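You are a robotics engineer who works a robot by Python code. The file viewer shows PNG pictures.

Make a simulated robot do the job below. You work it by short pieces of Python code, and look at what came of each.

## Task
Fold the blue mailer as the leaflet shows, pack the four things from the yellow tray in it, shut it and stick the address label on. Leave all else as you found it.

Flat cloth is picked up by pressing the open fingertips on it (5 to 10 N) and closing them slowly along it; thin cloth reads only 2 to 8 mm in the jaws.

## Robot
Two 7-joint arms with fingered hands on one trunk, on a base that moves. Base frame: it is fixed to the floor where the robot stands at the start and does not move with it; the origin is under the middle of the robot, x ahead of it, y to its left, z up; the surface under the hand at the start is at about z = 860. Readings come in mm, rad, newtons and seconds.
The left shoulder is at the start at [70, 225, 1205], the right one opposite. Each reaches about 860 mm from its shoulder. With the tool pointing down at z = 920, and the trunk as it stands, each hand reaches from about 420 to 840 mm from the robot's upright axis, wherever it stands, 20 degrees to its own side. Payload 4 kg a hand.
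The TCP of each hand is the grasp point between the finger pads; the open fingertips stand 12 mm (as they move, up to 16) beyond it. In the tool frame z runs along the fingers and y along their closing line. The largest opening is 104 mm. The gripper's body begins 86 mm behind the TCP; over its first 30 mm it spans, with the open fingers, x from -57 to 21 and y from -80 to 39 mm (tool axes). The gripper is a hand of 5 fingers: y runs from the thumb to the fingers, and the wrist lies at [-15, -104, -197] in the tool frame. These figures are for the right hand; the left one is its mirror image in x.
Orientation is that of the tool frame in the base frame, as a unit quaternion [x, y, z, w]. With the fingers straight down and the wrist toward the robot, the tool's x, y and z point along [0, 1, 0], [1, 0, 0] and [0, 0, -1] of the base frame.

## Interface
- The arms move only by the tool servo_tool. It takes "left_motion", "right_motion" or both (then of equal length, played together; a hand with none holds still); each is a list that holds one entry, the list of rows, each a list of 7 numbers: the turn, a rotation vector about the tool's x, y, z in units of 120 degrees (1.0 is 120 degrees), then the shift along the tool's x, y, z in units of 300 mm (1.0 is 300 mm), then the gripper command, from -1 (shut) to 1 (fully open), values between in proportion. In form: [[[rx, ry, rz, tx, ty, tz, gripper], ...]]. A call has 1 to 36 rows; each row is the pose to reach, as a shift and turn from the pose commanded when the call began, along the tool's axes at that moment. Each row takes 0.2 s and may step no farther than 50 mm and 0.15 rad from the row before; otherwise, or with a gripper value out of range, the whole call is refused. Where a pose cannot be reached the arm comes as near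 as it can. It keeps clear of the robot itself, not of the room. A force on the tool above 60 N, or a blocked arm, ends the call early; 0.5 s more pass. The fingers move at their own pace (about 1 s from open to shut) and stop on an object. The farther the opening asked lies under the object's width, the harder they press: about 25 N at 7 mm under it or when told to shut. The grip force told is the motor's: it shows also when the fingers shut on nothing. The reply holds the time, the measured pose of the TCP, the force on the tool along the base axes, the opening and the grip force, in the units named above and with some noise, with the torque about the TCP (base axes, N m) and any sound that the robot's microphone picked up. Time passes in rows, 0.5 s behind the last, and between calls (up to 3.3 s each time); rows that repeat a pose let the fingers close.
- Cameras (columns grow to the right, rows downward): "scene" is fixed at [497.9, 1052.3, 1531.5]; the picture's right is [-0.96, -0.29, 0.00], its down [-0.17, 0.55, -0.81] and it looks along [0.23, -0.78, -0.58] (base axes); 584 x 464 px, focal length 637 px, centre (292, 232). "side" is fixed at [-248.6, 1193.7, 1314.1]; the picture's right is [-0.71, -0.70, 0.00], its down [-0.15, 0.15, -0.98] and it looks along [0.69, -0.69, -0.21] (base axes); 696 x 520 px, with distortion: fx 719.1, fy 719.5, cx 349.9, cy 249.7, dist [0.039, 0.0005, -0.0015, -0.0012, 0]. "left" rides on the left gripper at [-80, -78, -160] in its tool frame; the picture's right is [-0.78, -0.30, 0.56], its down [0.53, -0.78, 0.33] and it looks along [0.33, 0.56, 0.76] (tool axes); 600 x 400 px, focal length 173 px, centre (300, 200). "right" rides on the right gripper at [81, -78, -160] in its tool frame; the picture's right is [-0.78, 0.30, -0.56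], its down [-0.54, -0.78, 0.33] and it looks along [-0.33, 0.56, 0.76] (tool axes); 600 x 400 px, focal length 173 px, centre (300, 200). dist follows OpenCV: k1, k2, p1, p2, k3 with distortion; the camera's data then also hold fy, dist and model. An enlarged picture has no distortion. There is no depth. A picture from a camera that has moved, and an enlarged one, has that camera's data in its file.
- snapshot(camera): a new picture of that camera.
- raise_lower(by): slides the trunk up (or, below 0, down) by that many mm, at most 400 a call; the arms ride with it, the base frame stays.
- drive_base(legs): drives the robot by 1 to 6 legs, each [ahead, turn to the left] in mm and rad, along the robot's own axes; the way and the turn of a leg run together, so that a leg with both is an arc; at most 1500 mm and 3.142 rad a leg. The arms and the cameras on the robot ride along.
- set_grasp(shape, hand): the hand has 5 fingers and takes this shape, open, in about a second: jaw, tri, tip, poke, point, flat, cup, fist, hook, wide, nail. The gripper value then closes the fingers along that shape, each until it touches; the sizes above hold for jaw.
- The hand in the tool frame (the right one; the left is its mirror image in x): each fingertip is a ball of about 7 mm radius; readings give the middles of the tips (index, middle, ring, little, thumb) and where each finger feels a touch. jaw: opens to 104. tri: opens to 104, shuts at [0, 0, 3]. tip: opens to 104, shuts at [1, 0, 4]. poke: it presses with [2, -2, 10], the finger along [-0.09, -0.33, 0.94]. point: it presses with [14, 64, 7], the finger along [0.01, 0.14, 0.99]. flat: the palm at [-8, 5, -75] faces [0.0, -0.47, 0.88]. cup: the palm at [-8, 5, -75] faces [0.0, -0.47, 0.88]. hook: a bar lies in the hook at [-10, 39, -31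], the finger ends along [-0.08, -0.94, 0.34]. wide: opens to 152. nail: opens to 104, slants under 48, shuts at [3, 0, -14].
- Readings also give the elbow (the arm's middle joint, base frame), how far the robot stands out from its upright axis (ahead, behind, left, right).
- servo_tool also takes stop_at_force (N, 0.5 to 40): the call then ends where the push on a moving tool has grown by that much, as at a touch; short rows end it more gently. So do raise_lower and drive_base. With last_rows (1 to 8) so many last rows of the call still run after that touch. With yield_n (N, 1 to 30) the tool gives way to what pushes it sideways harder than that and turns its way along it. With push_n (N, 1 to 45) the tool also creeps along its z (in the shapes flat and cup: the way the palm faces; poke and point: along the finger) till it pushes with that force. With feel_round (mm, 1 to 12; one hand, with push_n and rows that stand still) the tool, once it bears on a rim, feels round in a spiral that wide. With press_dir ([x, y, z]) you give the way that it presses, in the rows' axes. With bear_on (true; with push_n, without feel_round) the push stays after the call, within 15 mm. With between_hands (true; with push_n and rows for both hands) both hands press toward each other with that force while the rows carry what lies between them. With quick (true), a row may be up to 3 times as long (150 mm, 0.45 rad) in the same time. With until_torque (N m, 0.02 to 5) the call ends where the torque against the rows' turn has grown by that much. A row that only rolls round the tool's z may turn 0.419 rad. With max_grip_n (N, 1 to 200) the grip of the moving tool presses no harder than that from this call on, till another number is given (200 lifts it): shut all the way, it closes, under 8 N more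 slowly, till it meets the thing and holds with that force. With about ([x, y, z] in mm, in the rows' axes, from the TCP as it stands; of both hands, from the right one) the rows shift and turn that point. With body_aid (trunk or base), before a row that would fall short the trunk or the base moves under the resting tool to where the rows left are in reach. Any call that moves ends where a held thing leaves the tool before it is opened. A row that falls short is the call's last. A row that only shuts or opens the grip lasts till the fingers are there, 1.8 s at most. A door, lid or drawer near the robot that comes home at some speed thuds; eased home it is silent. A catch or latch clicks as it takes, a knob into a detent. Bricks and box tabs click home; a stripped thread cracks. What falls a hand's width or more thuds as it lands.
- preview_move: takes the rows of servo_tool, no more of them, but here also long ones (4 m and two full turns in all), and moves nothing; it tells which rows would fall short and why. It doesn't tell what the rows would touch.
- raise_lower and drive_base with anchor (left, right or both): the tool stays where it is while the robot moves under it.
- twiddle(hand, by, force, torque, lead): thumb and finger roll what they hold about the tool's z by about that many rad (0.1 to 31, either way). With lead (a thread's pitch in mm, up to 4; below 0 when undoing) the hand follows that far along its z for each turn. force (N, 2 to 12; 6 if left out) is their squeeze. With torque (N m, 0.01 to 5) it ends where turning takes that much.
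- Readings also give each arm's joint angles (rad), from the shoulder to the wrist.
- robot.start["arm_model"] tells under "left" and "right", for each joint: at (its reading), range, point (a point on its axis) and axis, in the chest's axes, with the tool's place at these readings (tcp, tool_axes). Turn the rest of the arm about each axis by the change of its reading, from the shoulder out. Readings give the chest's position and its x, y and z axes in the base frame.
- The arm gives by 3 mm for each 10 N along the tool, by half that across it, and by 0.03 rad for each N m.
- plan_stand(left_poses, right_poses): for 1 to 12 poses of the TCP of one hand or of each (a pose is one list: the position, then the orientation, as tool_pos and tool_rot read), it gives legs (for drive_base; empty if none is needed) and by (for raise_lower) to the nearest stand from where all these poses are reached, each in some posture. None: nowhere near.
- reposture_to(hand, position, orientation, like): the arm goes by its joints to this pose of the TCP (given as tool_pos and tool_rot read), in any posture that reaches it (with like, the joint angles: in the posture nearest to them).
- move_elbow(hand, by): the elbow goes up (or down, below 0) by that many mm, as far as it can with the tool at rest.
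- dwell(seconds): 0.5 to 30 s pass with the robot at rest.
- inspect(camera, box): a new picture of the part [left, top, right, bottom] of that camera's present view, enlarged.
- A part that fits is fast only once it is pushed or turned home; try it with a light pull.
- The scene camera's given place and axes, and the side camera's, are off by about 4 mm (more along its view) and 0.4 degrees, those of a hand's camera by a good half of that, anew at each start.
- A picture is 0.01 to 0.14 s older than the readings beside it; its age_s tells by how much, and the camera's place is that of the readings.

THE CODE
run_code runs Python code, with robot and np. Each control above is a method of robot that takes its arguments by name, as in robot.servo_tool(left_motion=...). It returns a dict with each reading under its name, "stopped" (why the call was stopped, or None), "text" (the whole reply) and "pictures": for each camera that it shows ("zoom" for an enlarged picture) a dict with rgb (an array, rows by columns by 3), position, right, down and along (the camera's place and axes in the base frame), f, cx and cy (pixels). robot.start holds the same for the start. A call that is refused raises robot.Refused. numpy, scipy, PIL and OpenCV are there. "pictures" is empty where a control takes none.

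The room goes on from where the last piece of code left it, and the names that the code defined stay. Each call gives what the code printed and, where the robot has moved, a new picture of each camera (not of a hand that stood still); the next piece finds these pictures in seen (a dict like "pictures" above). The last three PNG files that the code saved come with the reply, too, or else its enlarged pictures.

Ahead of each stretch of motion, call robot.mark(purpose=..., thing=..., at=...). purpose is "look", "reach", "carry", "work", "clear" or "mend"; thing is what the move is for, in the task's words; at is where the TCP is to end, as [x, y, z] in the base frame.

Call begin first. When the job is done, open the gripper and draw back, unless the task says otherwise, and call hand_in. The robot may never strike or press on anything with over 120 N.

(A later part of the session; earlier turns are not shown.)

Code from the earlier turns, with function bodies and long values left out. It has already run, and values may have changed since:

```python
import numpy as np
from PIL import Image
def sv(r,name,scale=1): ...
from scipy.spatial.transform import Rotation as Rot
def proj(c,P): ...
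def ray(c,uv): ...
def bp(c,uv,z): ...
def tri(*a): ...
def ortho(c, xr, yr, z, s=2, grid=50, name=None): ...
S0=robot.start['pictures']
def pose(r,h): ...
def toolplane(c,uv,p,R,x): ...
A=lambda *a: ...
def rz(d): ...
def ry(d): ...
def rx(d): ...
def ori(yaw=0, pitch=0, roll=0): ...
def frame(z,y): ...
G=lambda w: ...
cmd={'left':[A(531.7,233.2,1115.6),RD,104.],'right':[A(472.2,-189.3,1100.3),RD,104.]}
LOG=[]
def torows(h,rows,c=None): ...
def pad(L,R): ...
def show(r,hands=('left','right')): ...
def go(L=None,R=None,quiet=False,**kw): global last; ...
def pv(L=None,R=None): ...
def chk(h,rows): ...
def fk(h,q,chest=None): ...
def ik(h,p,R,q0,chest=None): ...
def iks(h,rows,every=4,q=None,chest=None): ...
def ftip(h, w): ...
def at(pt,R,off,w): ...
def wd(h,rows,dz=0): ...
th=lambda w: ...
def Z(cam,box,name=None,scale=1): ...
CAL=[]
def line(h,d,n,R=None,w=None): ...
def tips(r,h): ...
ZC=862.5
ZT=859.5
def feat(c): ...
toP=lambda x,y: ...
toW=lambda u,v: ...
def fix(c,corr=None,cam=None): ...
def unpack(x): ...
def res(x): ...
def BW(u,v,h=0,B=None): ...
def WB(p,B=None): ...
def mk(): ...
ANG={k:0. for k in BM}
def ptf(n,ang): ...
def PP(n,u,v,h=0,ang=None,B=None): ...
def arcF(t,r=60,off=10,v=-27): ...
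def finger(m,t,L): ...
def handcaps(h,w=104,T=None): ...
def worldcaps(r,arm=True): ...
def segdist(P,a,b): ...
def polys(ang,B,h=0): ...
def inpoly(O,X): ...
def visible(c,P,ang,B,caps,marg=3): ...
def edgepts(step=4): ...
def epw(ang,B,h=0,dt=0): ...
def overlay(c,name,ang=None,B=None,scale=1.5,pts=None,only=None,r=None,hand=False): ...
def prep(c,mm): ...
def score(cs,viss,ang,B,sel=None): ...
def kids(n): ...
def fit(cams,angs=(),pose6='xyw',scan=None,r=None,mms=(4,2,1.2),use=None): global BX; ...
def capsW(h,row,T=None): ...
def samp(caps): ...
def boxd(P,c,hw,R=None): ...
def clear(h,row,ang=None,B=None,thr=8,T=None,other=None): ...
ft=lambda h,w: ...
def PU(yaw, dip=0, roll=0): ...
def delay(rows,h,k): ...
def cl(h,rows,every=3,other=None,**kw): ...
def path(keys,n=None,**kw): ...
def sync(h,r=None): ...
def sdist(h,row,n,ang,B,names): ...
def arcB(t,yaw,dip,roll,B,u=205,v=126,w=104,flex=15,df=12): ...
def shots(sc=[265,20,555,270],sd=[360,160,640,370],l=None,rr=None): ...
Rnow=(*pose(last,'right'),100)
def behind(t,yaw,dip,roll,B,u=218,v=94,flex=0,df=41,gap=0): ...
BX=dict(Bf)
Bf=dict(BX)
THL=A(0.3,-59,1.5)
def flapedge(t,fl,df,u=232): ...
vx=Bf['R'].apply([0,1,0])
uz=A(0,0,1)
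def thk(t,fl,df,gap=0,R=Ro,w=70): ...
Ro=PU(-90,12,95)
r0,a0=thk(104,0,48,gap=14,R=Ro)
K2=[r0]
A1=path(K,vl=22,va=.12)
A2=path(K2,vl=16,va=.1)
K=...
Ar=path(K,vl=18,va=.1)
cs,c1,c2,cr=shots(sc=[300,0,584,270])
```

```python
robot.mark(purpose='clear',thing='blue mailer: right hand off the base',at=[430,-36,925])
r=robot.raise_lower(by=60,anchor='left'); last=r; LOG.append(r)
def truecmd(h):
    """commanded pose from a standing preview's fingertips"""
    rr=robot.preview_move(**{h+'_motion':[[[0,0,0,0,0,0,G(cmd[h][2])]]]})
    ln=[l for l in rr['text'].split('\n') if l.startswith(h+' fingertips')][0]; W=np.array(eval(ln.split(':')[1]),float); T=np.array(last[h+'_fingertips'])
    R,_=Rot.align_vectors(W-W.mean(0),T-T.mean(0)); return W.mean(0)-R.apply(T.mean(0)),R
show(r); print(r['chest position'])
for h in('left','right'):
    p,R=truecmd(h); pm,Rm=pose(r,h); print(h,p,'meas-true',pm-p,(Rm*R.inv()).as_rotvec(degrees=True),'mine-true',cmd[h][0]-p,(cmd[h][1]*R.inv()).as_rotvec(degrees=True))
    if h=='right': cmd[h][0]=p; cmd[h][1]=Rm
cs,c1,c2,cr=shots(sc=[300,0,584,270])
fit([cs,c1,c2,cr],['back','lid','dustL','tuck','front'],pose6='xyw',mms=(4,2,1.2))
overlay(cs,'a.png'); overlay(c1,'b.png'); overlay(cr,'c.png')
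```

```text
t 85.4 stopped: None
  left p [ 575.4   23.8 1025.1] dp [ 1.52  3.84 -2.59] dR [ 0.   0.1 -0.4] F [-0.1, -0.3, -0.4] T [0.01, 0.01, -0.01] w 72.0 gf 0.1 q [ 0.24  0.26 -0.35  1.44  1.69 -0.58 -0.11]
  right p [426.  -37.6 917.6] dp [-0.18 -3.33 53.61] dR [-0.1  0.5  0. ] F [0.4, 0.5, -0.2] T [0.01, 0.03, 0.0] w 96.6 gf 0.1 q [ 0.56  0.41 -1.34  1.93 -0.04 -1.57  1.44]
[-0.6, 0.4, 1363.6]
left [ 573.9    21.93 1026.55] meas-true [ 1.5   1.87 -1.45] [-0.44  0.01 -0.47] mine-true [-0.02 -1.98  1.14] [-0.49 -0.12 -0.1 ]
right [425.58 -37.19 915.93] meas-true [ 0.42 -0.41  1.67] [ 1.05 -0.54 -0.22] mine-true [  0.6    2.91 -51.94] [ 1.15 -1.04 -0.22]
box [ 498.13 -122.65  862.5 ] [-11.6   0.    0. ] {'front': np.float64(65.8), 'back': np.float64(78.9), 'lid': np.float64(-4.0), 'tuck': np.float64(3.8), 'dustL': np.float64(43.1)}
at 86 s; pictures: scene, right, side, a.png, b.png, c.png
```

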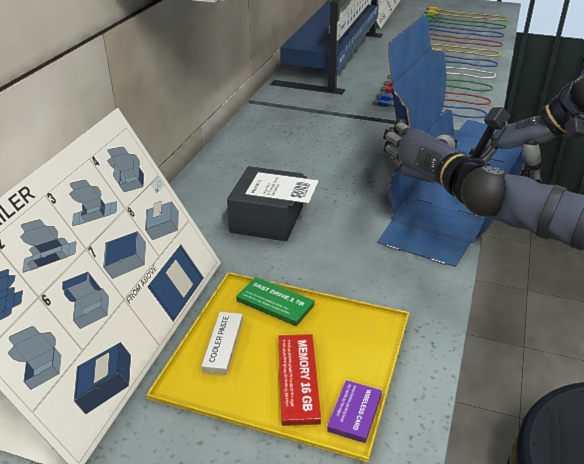

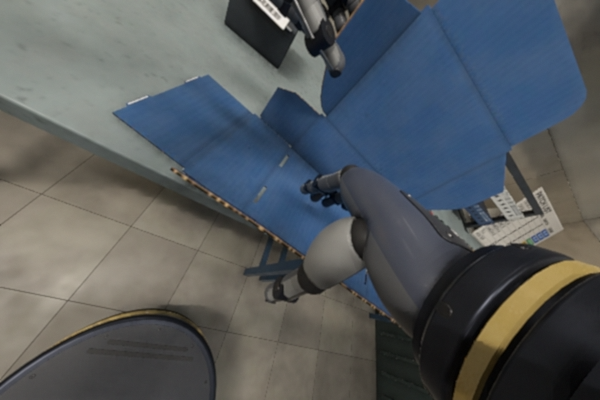

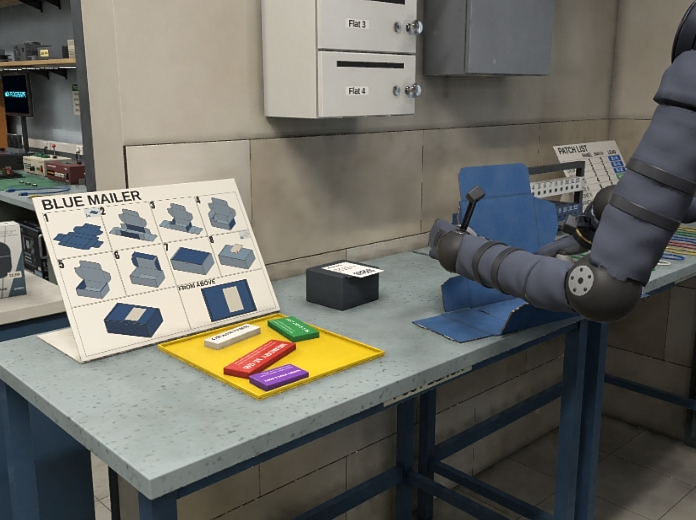

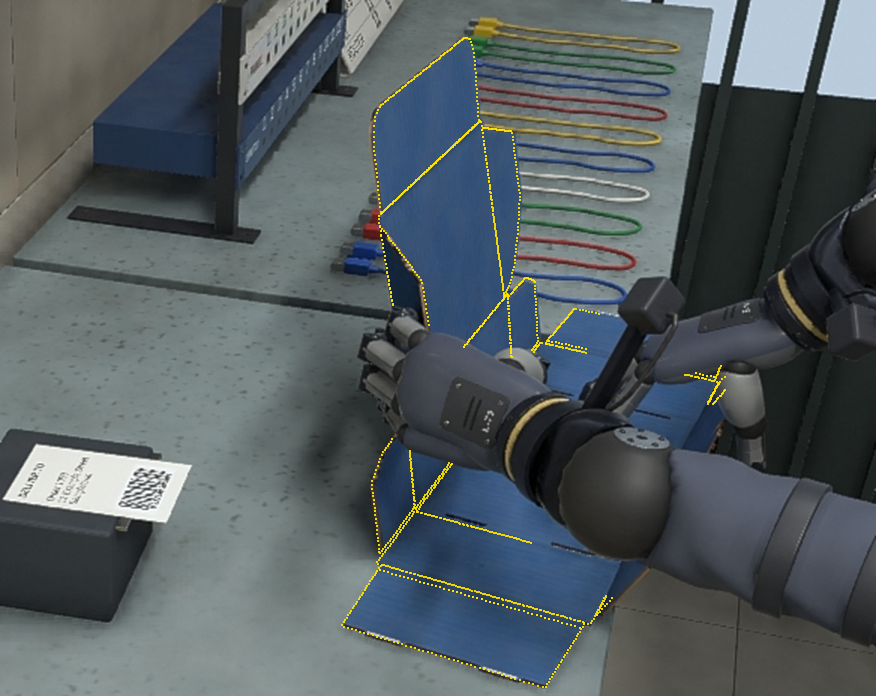

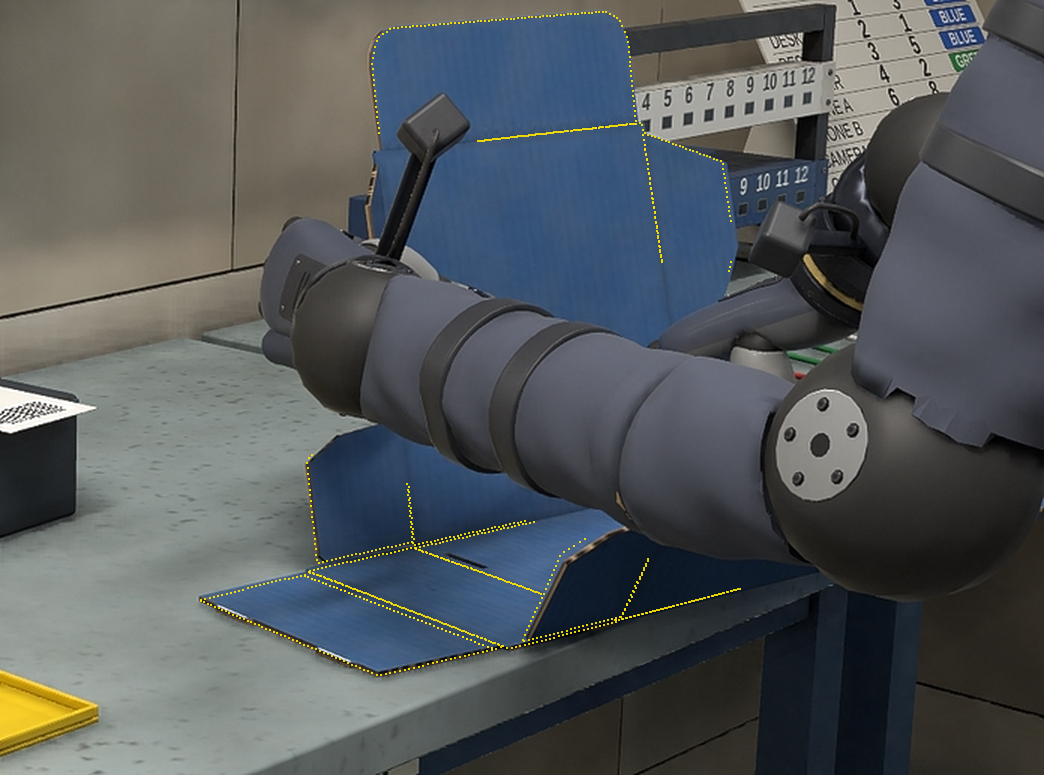

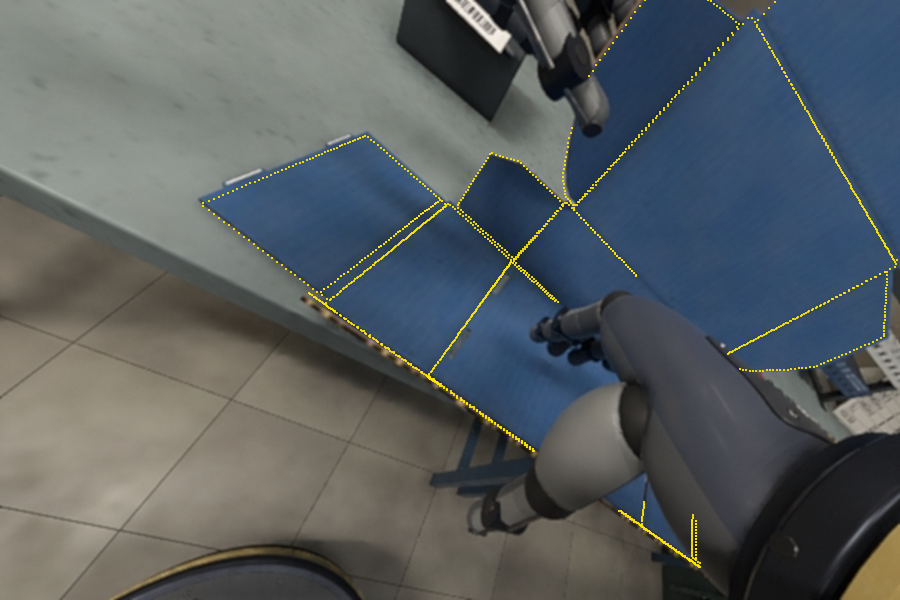

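```python
Bf=dict(BX); yb=Bf['R'].as_euler('ZYX',degrees=True)[0]; ux=Bf['R'].apply([1,0,0]); vx=Bf['R'].apply([0,1,0])
B2=dict(p=A(484,-110,ZC),R=rz(-1.85))
RLh=ori(yb-85,1.3)
Lh=at(BW(6,32,9),RLh,ft('left',104),104)
Lk=[tuple(cmd['left']),(cmd['left'][0]+vx*28-ux*30,PU(-88,28,118),80),(Lh[0]+A(0,0,85)+vx*28,ori(yb-83,14),104),(Lh[0]+A(0,0,30),RLh,104),Lh]
Lr=path(Lk,vl=24,va=.12)
Rp=at(PP('front',-77-58,-42,-26,dict(front=63),B2),ori(0,8),th(60),60)
Rr=path([tuple(cmd['right']),(A(402,-120,922),ori(-4,4),90),Rp],vl=20); 
cl('left',Lr,every=1,thr=6,other=Rr); cl('right',Rr,every=1,thr=6); print(clear('right',Rp,B=B2,thr=12)); wd('right',Rr); wd('left',Lr)
p=pv(Lr,Rr)
```

```text
left 0 {'dustL': ('idx3', -0.6)}
  left 1 {'dustL': ('idx3', -1.2)}
  left 2 {'dustL': ('idx3', 0.3)}
  left 9 {'dustL': ('ring3', 5.1)}
  left 11 {'dustL': ('lit3', 4.5)}
  left 22 {'base': ('mid3', 4.5), 'outL': ('th3', 3.3)}
  left 23 {'base': ('mid3', 1.7), 'outL': ('th3', 0.5), 'table': ('th3', 3.5)}
{'front': ('th2', 11.3)}
right wrist dist [395 384 374 364 355 347 341 340 340]
left wrist dist [505 503 500 496 492 491 492 495 499 505 510 516 520 524 527 530 532 533 539 549 558 565 569 571]
24 rows: every row is in reach
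left fingertips at the last pose, as now bent (base frame): [[495.0, -71.0, 870.0], [512.0, -73.0, 870.0], [528.0, -76.0, 874.0], [544.0, -79.0, 887.0], [511.0, 13.0, 869.0]]
right fingertips at the last pose, as now bent (base frame): [[453.0, -142.0, 916.0], [453.0, -159.0, 915.0], [453.0, -176.0, 918.0], [448.0, -191.0, 937.0], [336.0, -148.0, 902.0]]
at 88 s; pictures: scene, side
```

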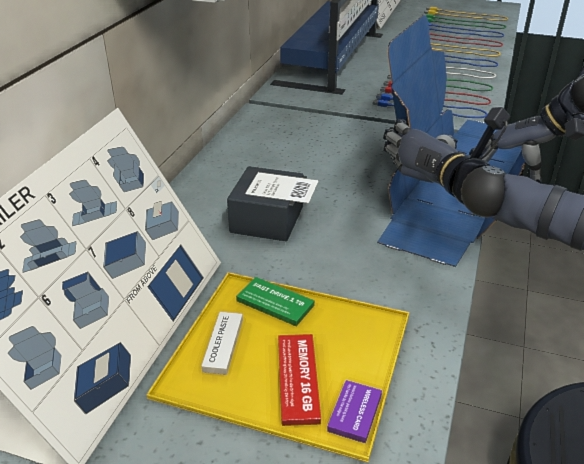

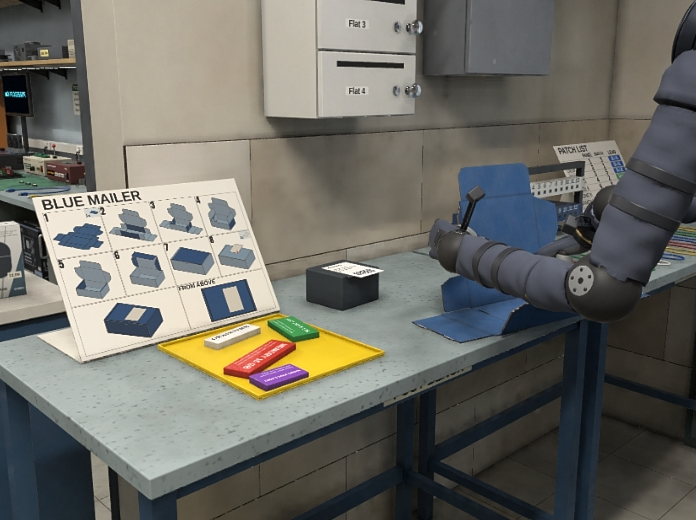

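```python
Lk=[tuple(cmd['left']),(cmd['left'][0]+vx*30-ux*8,PU(-87,20,108),76),(Lh[0]+A(0,0,95)+vx*42-ux*6,ori(yb-83,18),104),(Lh[0]+A(0,0,30),RLh,104),Lh]
Lr=path(Lk,vl=24,va=.12); cl('left',Lr[:15],every=1,thr=4,other=Rr)
robot.mark(purpose='reach',thing='blue mailer: hold the base with the left hand',at=[float(x) for x in Lh[0]])
r=go(Lr,Rr); print(tips(r,'left'))
def carry(row,B0,B1): 
    Rm=B1['R']*B0['R'].inv(); return (B1['p']+Rm.apply(row[0]-B0['p']),Rm*row[1],row[2])
Lt=carry(tuple(cmd['left']),Bf,B2)
Ld=[tuple(cmd['left'])]*4+path([tuple(cmd['left']),Lt],vl=6,va=.035); Ld+=[Ld[-1]]*2
robot.mark(purpose='carry',thing='blue mailer: slide it square to the bench edge',at=[float(x) for x in Lt[0]])
r=go(L=Ld,push_n=18,bear_on=True); print(tips(r,'left'))
cs,c1,c2,cr=shots(sc=[300,0,584,290]); BX=dict(B2)
fit([cs,c1,c2,cr],['back','front'],pose6='xyw',mms=(7,4,2,1.2))
overlay(cs,'a.png'); overlay(c2,'b.png'); overlay(cr,'c.png')
```

```text
left 0 {'dustL': ('idx3', 0.6)}
  left 7 {'dustL': ('mid3', 1.2)}
  left 8 {'dustL': ('mid3', -0.2)}
  left 9 {'dustL': ('ring3', -5.3)}
  left 10 {'dustL': ('ring2', 1.1)}
  left 11 {'dustL': ('lit3', -0.3)}
t 93.6 stopped: None
  left p [510.8 -30.2 877.3] dp [4.51 2.36 3.14] dR [-1.  -0.7  0.3] F [3.4, 0.8, 8.9] T [-0.47, -0.34, 0.27] w 102.2 gf 0.1 q [ 0.66  0.13 -0.85  1.07  1.19 -1.17 -1.2 ]
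  right p [ 394.5 -147.1  911.4] dp [1.01 0.79 1.26] dR [ 0.1  0.1 -0.1] F [0.2, -0.3, -0.4] T [-0.04, 0.01, -0.04] w 62.3 gf 0.0 q [ 0.44  0.83 -1.37  2.15 -0.2  -1.29  1.49]
   | left_touch: [-, -, [36.3, 47.3, -54.2], [42.6, 59.1, -19.7], -]
   | left joints allow a turn about the tool's z of: [0.698, -1.745]
   | right joints allow a turn about the tool's z of: [1.571, -1.396]
[[498.37 -84.65 876.09]
 [514.95 -89.39 876.54]
 [530.99 -93.17 879.36]
 [550.4  -92.38 900.33]
 [517.57  27.86 872.5 ]]
t 96.9 stopped: None
  left p [484.2 -22.2 872.4] dp [ 1.23 -0.26  5.41] dR [ 0.1 -0.3 -0.1] F [8.6, -2.3, 18.2] T [0.04, -0.16, -0.07] w 101.8 gf 0.0 q [ 0.54  0.23 -0.85  1.3   1.06 -1.08 -0.96]
  right p [ 394.2 -148.2  910. ] dp [ 0.71 -0.31 -0.14] dR [ 0.2  0.2 -0.1] F [-3.0, -1.4, -0.4] T [-0.05, -0.01, 0.05] w 60.5 gf 0.1 q [ 0.44  0.83 -1.37  2.15 -0.2  -1.29  1.49]
   | left_mean force: [7.48, -2.49, 17.83]
   | left_still pressing with: 18
   | left_touch: [-, [6.8, 63.1, 10.4], [36.1, 45.5, -54.7], [39.4, 57.4, -20.2], [1.7, -59.6, 6.5]]
   | right_mean force: [-1.96, -1.31, -0.07]
   | right_touch: [-, -, -, -, [-1.4, -31.7, 2.6]]
   | left joints allow a turn about the tool's z of: [1.396, -1.396]
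[[480.66 -79.96 870.95]
 [498.07 -81.61 871.4 ]
 [515.27 -78.76 875.  ]
 [529.99 -75.37 894.94]
 [481.8   37.79 869.34]]
box [ 449.54 -139.84  862.5 ] [-1.39  0.    0.  ] {'front': np.float64(78.0), 'back': np.float64(75.9), 'lid': np.float64(-4.0), 'tuck': np.float64(3.8), 'dustL': np.float64(43.1)}
at 97 s; pictures: scene, right, left, side, a.png, b.png, c.png
```

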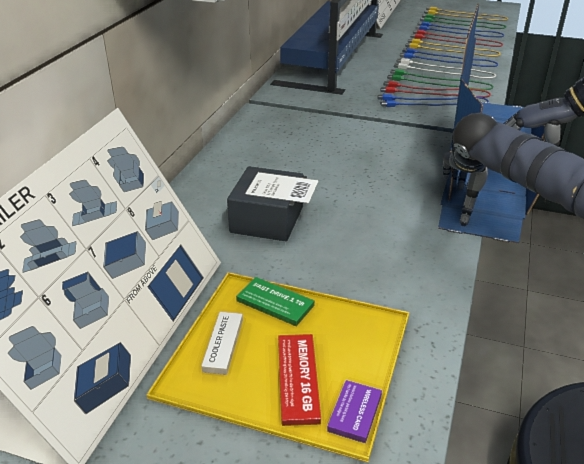

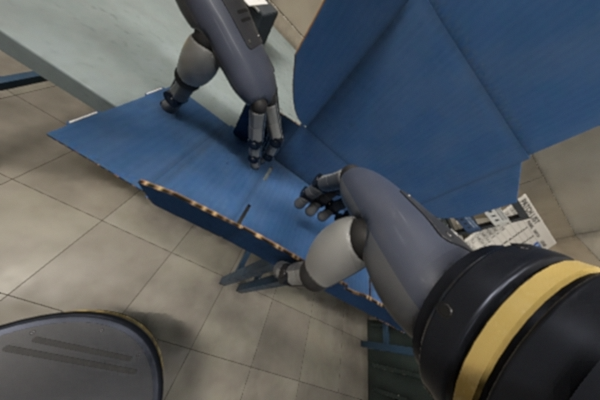

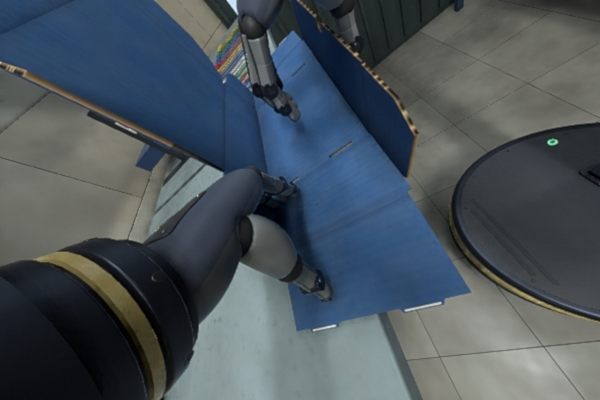

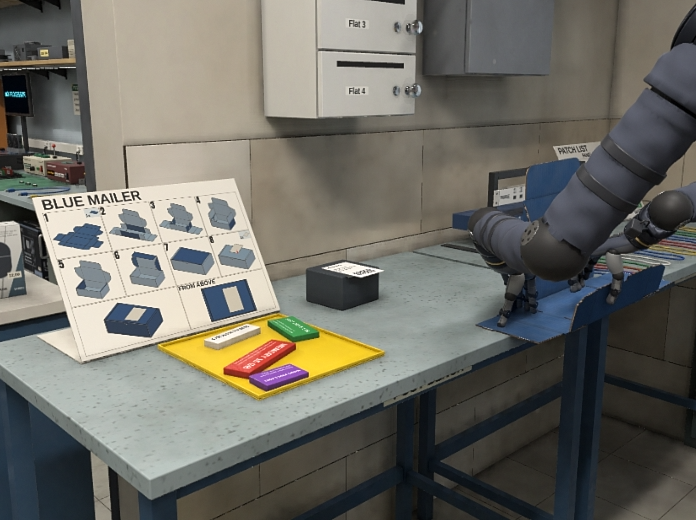

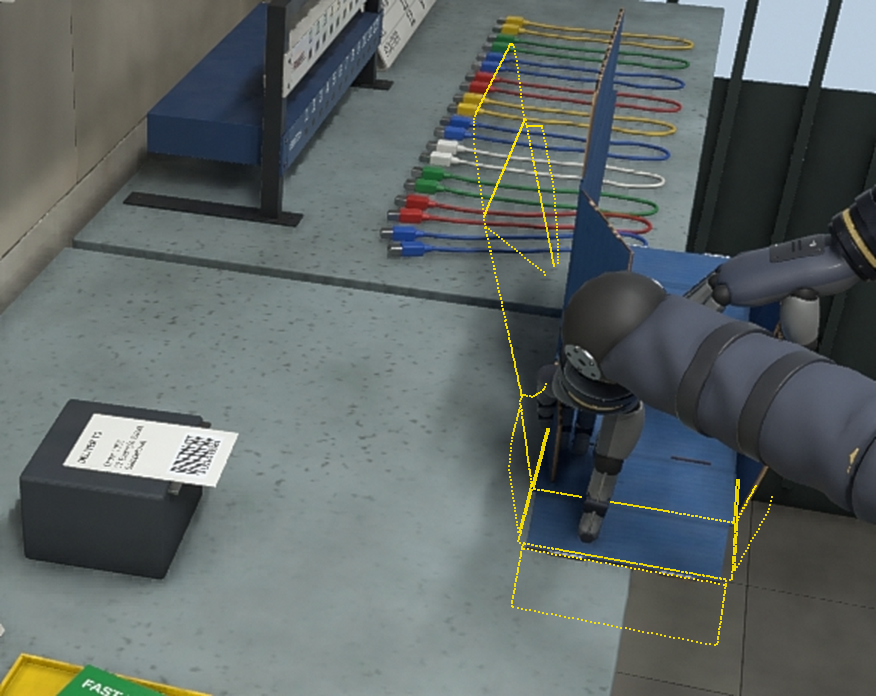

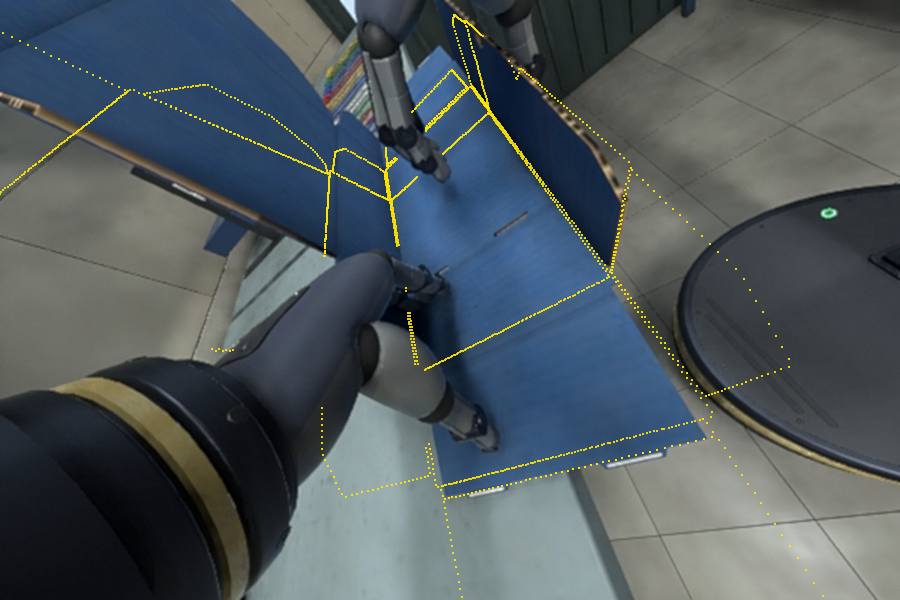

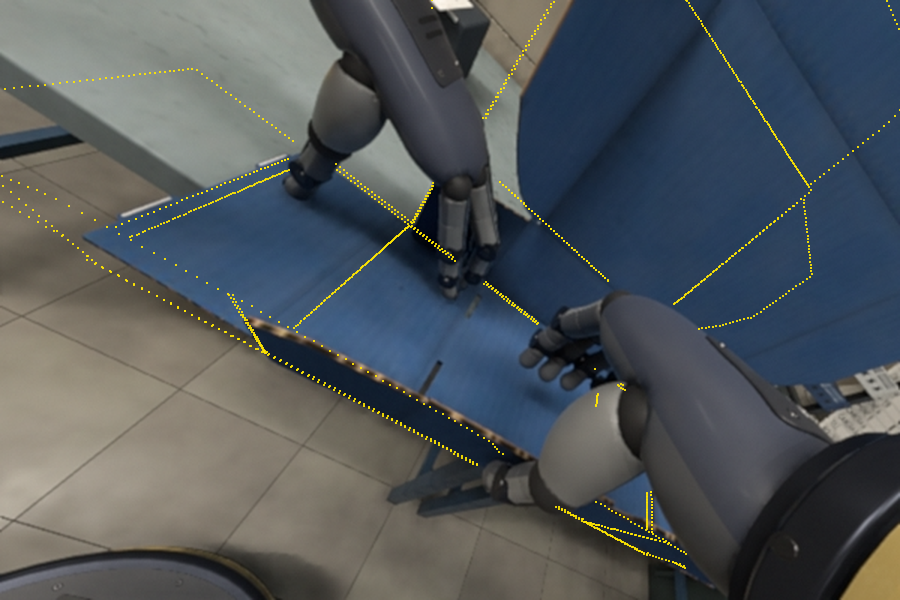

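```python
BX=dict(p=A(449,-222,ZC),R=rz(-1.4)); ANG.update(back=92,lid=-2,front=76,beL=10)
cs=Z('scene',[380,30,584,270]); c1=Z('side',[450,140,696,360])
fit([cs,c1,c2,cr],['back','front','lid','beL','dustL','tuck'],pose6='xyw',mms=(7,4,2,1.2),scan={'back':(75,110),'front':(60,90),'beL':(-20,40)})
overlay(cs,'a.png'); overlay(c2,'b.png'); overlay(c1,'c.png')
print([WB(x) for x in tips(last,'left')]); print([WB(x) for x in tips(last,'right')])
```

```text
box [ 447.25 -216.38  862.5 ] [-1.62  0.    0.  ] {'front': np.float64(79.4), 'back': np.float64(92.1), 'lid': np.float64(-4.8), 'tuck': np.float64(4.0), 'beL': np.float64(11.4), 'dustL': np.float64(40.6)}
[array([ 29.53, 137.32,   8.45]), array([ 46.98, 136.16,   8.9 ]), array([ 64.09, 139.49,  12.5 ]), array([ 78.71, 143.3 ,  32.44]), array([ 27.33, 255.05,   6.84])]
[array([-18.32,  73.84,  49.12]), array([-17.68,  56.45,  48.59]), array([-16.3 ,  40.88,  51.1 ]), array([-15.61,  25.45,  65.32]), array([-92.96,  66.34,  39.68])]
at 97 s; pictures: a.png, b.png, c.png
```

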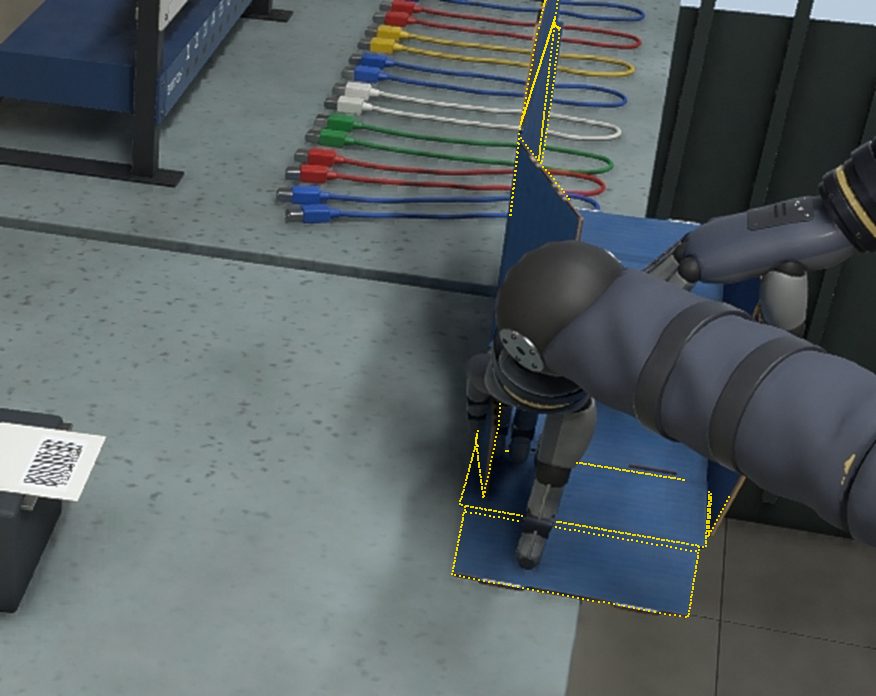

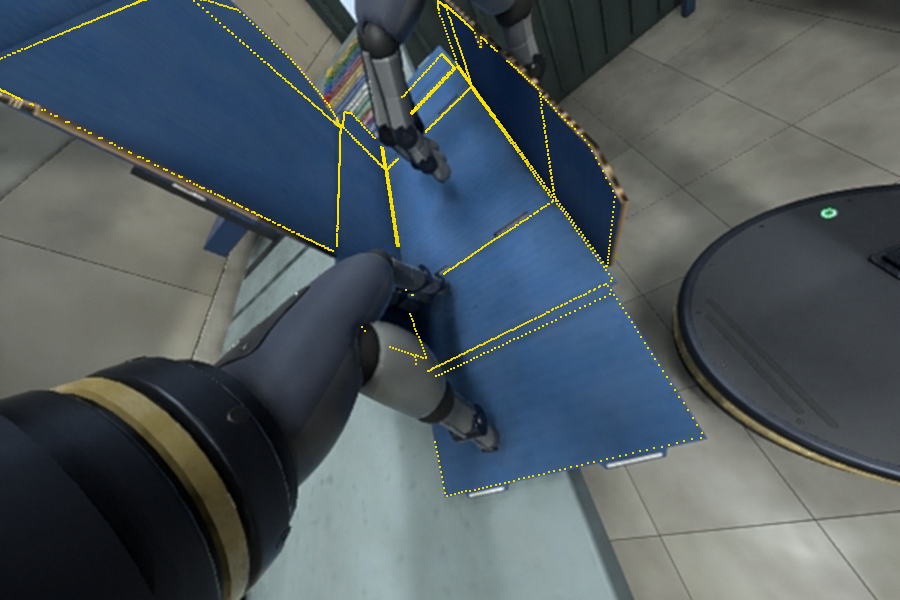

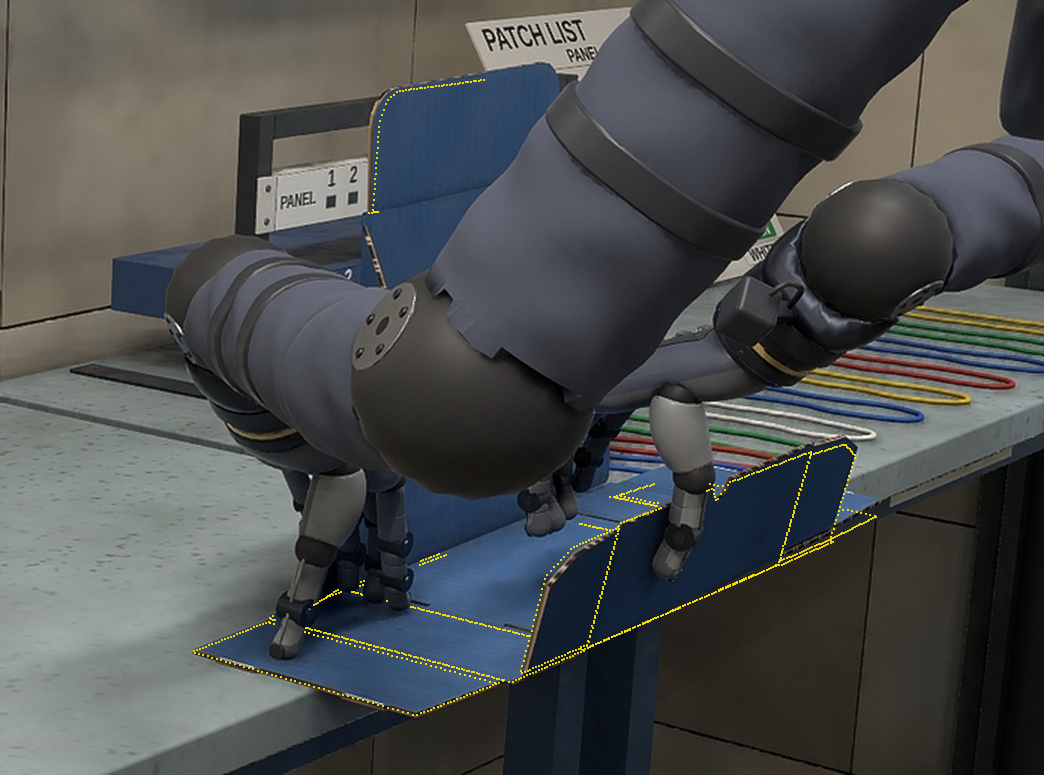

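```python
cc=Z('scene',[360,30,510,150])
a=ortho(fix(CAL[2]),(400,780),(-680,-380),ZT+3,2.2); b=ortho(fix(cc),(400,780),(-680,-380),ZT+3,2.2)
s0=dict(S0['scene']); s0['cam']='scene'
I=Image.new('RGB',(a.width*2,a.height)); I.paste(a,(0,0)); I.paste(b,(a.width,0)); I.save('a.png')
Image.fromarray(cc['rgb']).resize((1168,928),Image.LANCZOS).save('b.png')
```

```text
at 97 s; pictures: a.png, b.png
```

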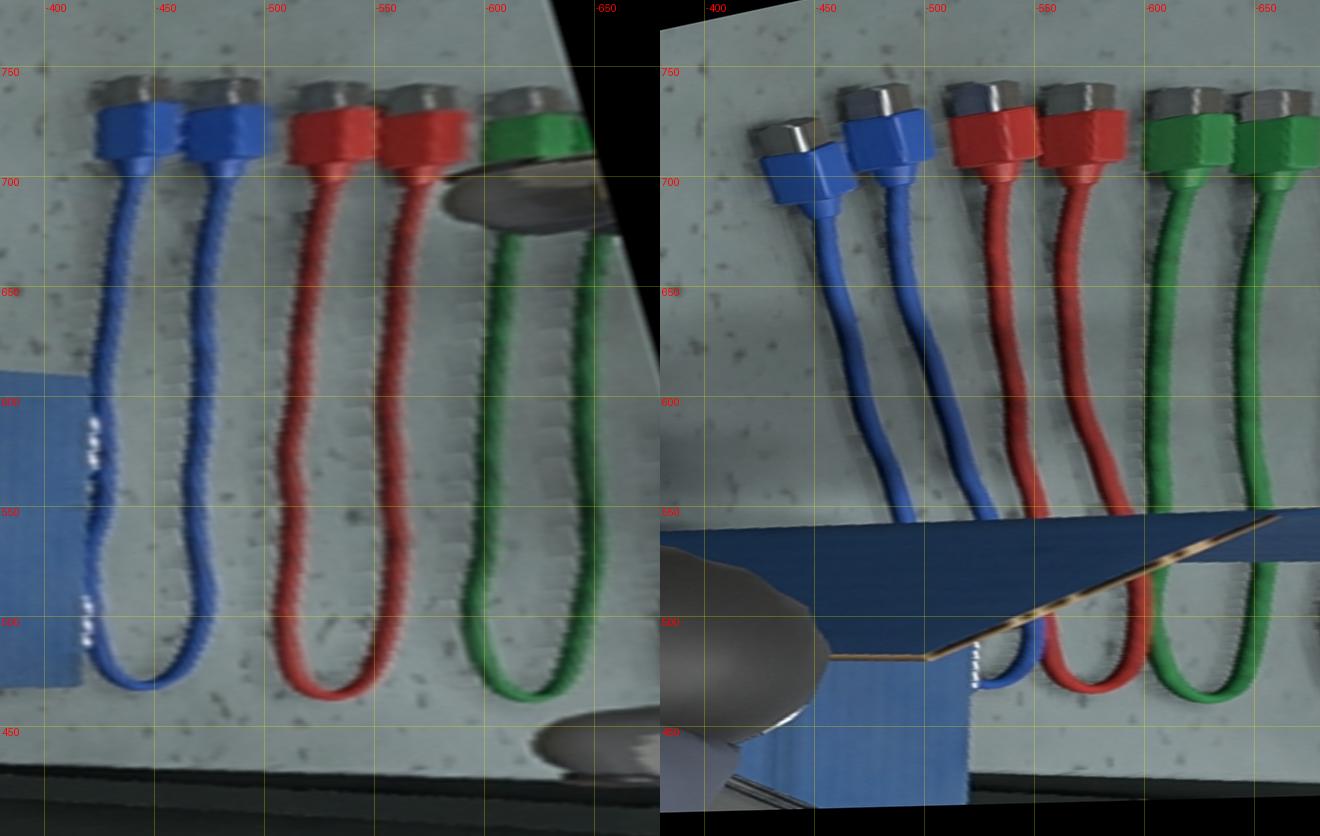

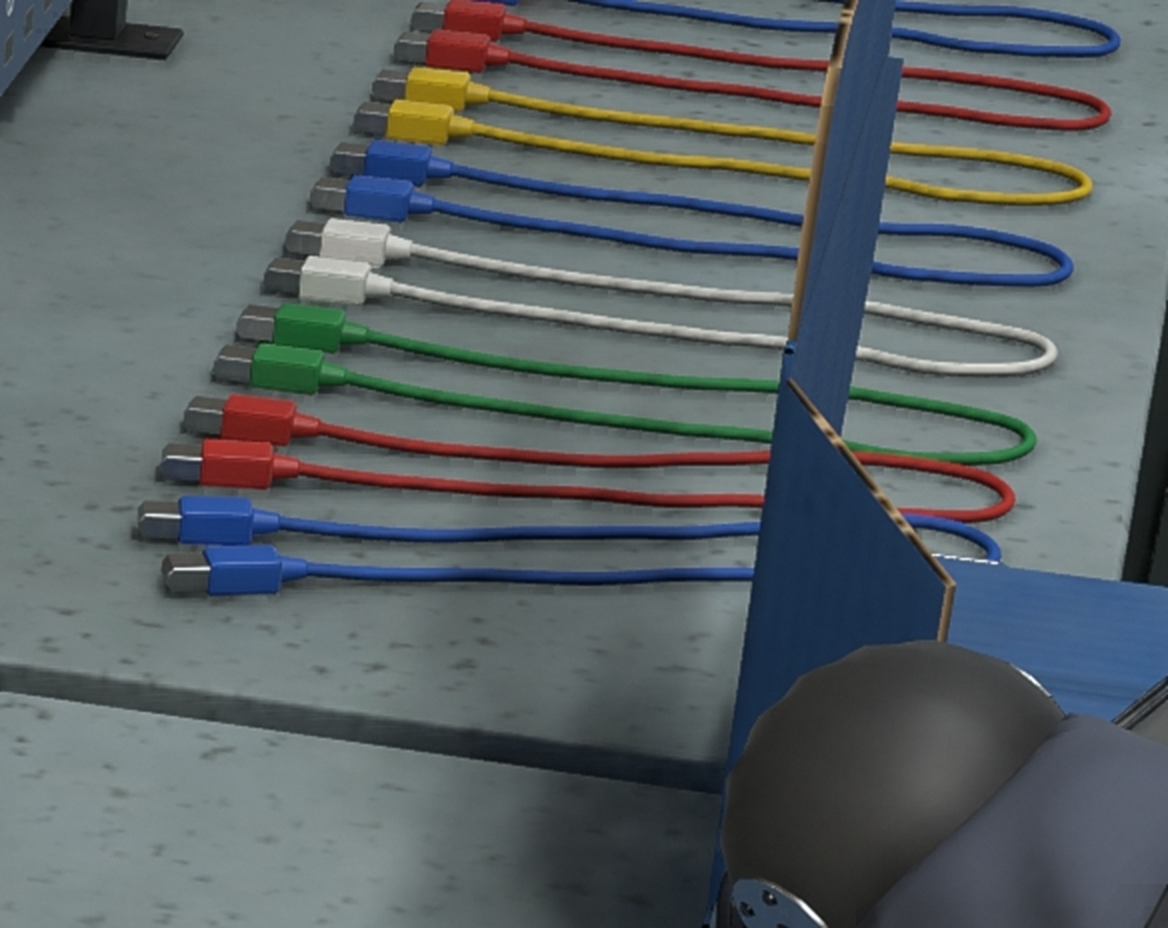

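```python
Bf=dict(BX); p,R=truecmd('left'); print(p-cmd['left'][0],(R*cmd['left'][1].inv()).as_rotvec(degrees=True)); cmd['left'][0]=p
B2=dict(p=A(486,-106,ZC),R=rz(-1.85))
Lt=carry(tuple(cmd['left']),Bf,B2)
Ld=path([tuple(cmd['left']),Lt],vl=11); Ld+=[Ld[-1]]*2
print(clear('right',tuple(cmd['right']),ang=dict(front=64,back=92),B=B2,thr=15,other=Lt))
robot.mark(purpose='mend',thing='blue mailer: slide it back, clear of the cables',at=[float(x) for x in Lt[0]])
r=go(L=Ld,push_n=18,bear_on=True)
cs,c1,c2,cr=shots(sc=[300,0,584,290]); BX=dict(B2); ANG['front']=64
fit([cs,c1,c2,cr],['back','front','beL'],pose6='xyw',mms=(7,4,2,1.2))
overlay(cs,'a.png'); overlay(c2,'b.png'); overlay(cr,'c.png'); print([WB(x) for x in tips(last,'left')]); print([WB(x) for x in tips(last,'right')])
```

```text
[-5.71  5.23 -5.65] [ 0.62  1.56 -0.35]
{'front': ('th2', 10.9)}
t 100.6 stopped: None
  left p [518.5  86.  870.9] dp [-0.29 -0.9   4.95] dR [-0.2 -0.1 -0.2] F [-1.8, -6.5, 16.6] T [-0.11, -0.07, -0.1] w 101.0 gf 0.0 q [ 0.58  0.37 -0.75  1.21  1.26 -1.17 -1.21]
  right p [ 393.  -149.   912.7] dp [-0.49 -1.11  2.56] dR [ 0.2  0.2 -0.1] F [-0.1, -0.9, -0.6] T [-0.02, -0.01, -0.01] w 59.7 gf 0.2 q [ 0.44  0.83 -1.37  2.15 -0.2  -1.29  1.49]
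   | left_mean force: [-1.53, -6.94, 18.29]
   | left_still pressing with: 18
   | left_touch: [-, [8.5, 62.8, 10.4], [37.1, 49.9, -49.6], [40.9, 37.4, -53.9], [0.9, -58.6, 7.2]]
   | right_mean force: [0.08, -0.21, -0.14]
   | left joints allow a turn about the tool's z of: [1.222, -2.094]
box [ 476.88 -112.57  862.5 ] [-2.64  0.    0.  ] {'front': np.float64(67.7), 'back': np.float64(90.4), 'lid': np.float64(-4.8), 'tuck': np.float64(4.0), 'beL': np.float64(3.3), 'dustL': np.float64(40.6)}
[array([ 30.82, 142.43,   6.9 ]), array([ 48.73, 140.97,   5.82]), array([ 64.43, 143.61,  10.5 ]), array([ 80.67, 149.07,  29.51]), array([ 28.65, 259.14,   3.41])]
[array([-45.6 , -32.42,  51.82]), array([-44.65, -49.79,  51.29]), array([-42.99, -65.34,  53.8 ]), array([-42.03, -80.76,  68.02]), array([-119.16,  -42.11,   42.5 ])]
at 101 s; pictures: scene, left, side, a.png, b.png, c.png
```

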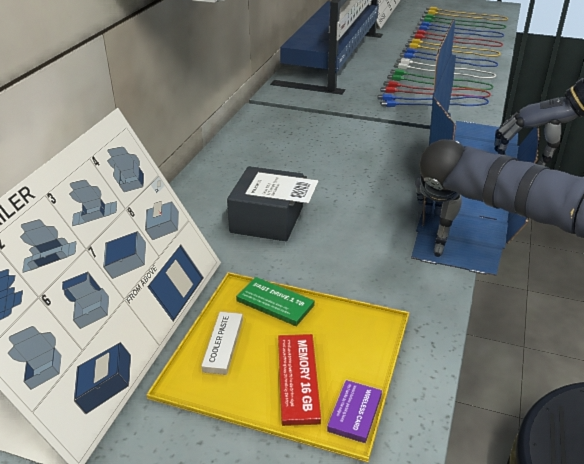

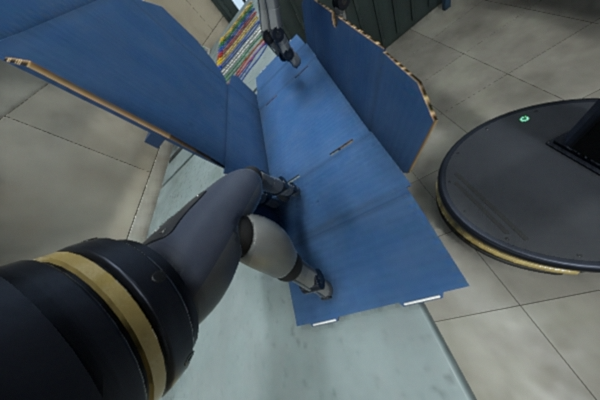

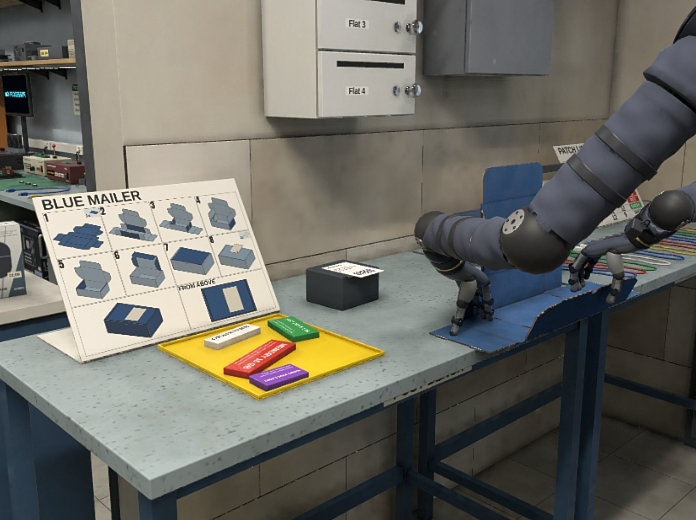

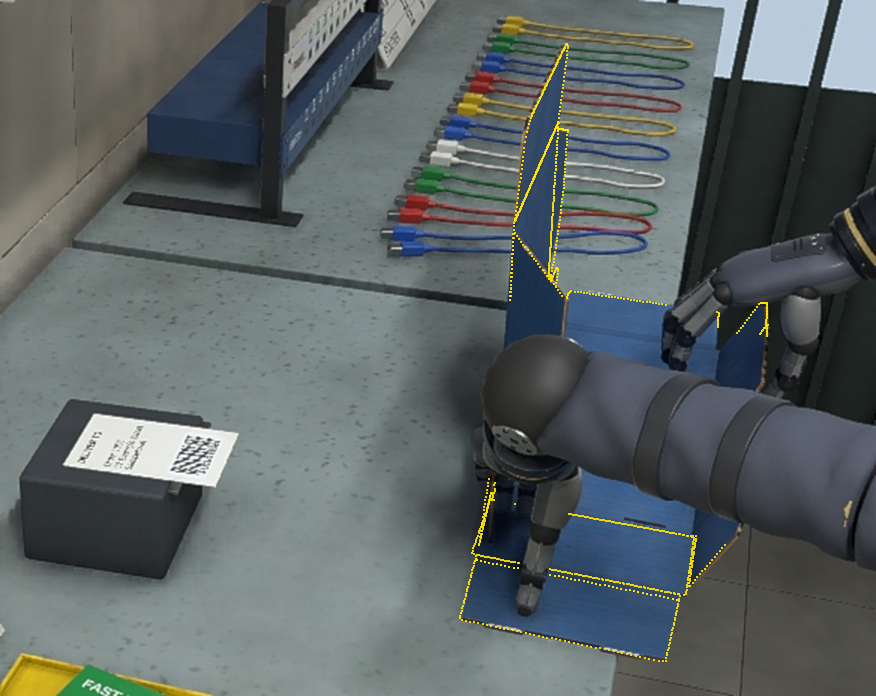

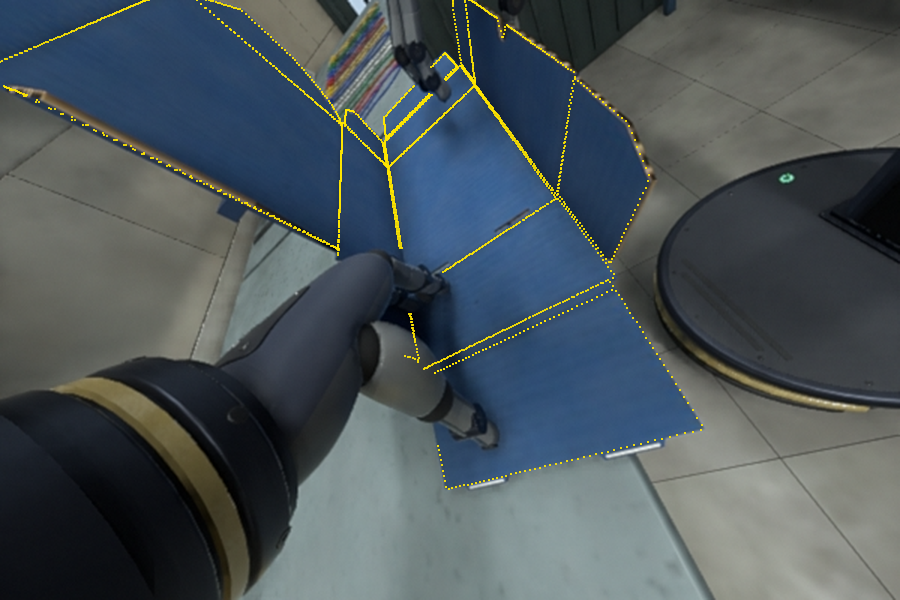

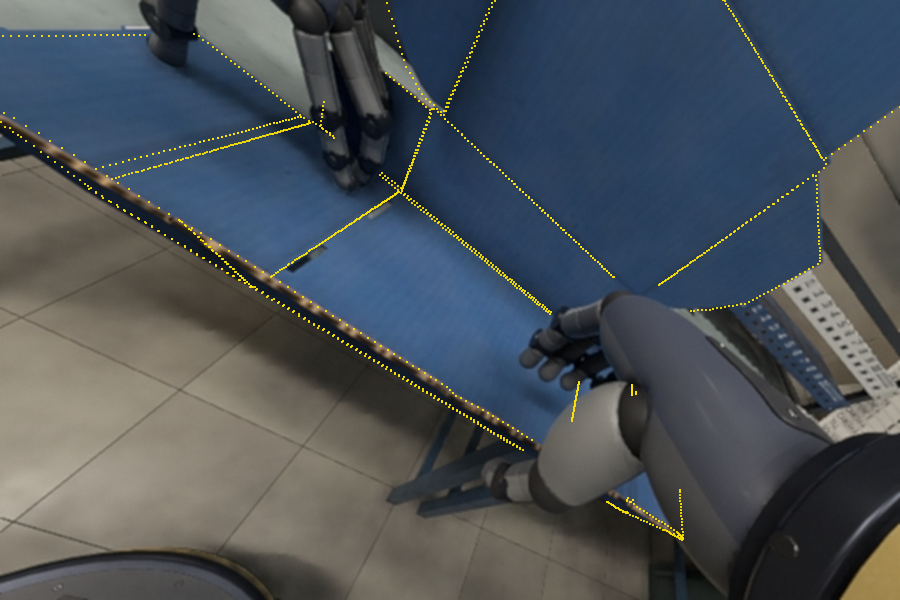

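```python
Bf=dict(BX); yb=Bf['R'].as_euler('ZYX',degrees=True)[0]; ux=Bf['R'].apply([1,0,0]); vx=Bf['R'].apply([0,1,0])
p,R=truecmd('left'); cmd['left'][0]=p; print((R*cmd['left'][1].inv()).as_rotvec(degrees=True))
gp=PP('front',-77-52,-42,-1.5); Rg=ori(yb,20)
Rr=path([tuple(cmd['right']),(gp,Rg,40)],vl=10,va=.07)+[(gp,Rg,w) for w in (20,5,0,0)]
p0,R0,_=cmd['left']
Lk=[(p0,R0,104),(p0+ux*7+uz*16+vx*6,R0,104),(p0+ux*12+uz*34+vx*34,R0,104),(p0+ux*10+uz*38+vx*72,R0,104),(p0-ux*22+uz*36+vx*82,ori(yb-80,1.3),104)]
Lr=path(Lk,vl=11); an=dict(ANG); an['back']=84; an['beL']=0
cl('left',Lr,every=1,ang=an,thr=6); wd('left',Lr); wd('right',Rr)
Lr=delay(Lr,'left',len(Rr)); p=pv(Lr,Rr)
```

```text
[0.52 0.8  0.19]
  left 0 {'beL': ('lit3', -7.3), 'outL': ('mid3', -7.0), 'inL': ('th3', -7.8), 'table': ('th3', -5.9)}
  left 1 {'beL': ('lit2', -8.5), 'outL': ('mid3', -1.7), 'inL': ('th3', -3.6), 'table': ('th3', -0.6)}
  left 2 {'beL': ('lit1', -9.5), 'outL': ('mid3', 5.9), 'inL': ('th3', 3.9)}
  left 3 {'beL': ('lit2', -8.2)}
  left 4 {'beL': ('lit2', -5.6)}
  left 5 {'beL': ('lit3', -3.0)}
  left 6 {'beL': ('ring3', -2.5)}
  left 7 {'beL': ('ring2', 0.9)}
left wrist dist [553 553 551 550 548 547 547 547 547 547 545 537 526 518 515]
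right wrist dist [343 342 342 344 345 345 345 345 345]
24 rows: every row is in reach
left fingertips at the last pose, as now bent (base frame): [[501.0, 119.0, 897.0], [518.0, 118.0, 896.0], [534.0, 121.0, 900.0], [550.0, 126.0, 919.0], [493.0, 235.0, 897.0]]
right fingertips at the last pose, as now bent (base frame): [[414.0, -146.0, 919.0], [413.0, -163.0, 919.0], [412.0, -179.0, 923.0], [409.0, -194.0, 936.0], [343.0, -148.0, 895.0]]
at 101 s; pictures: scene, side
```

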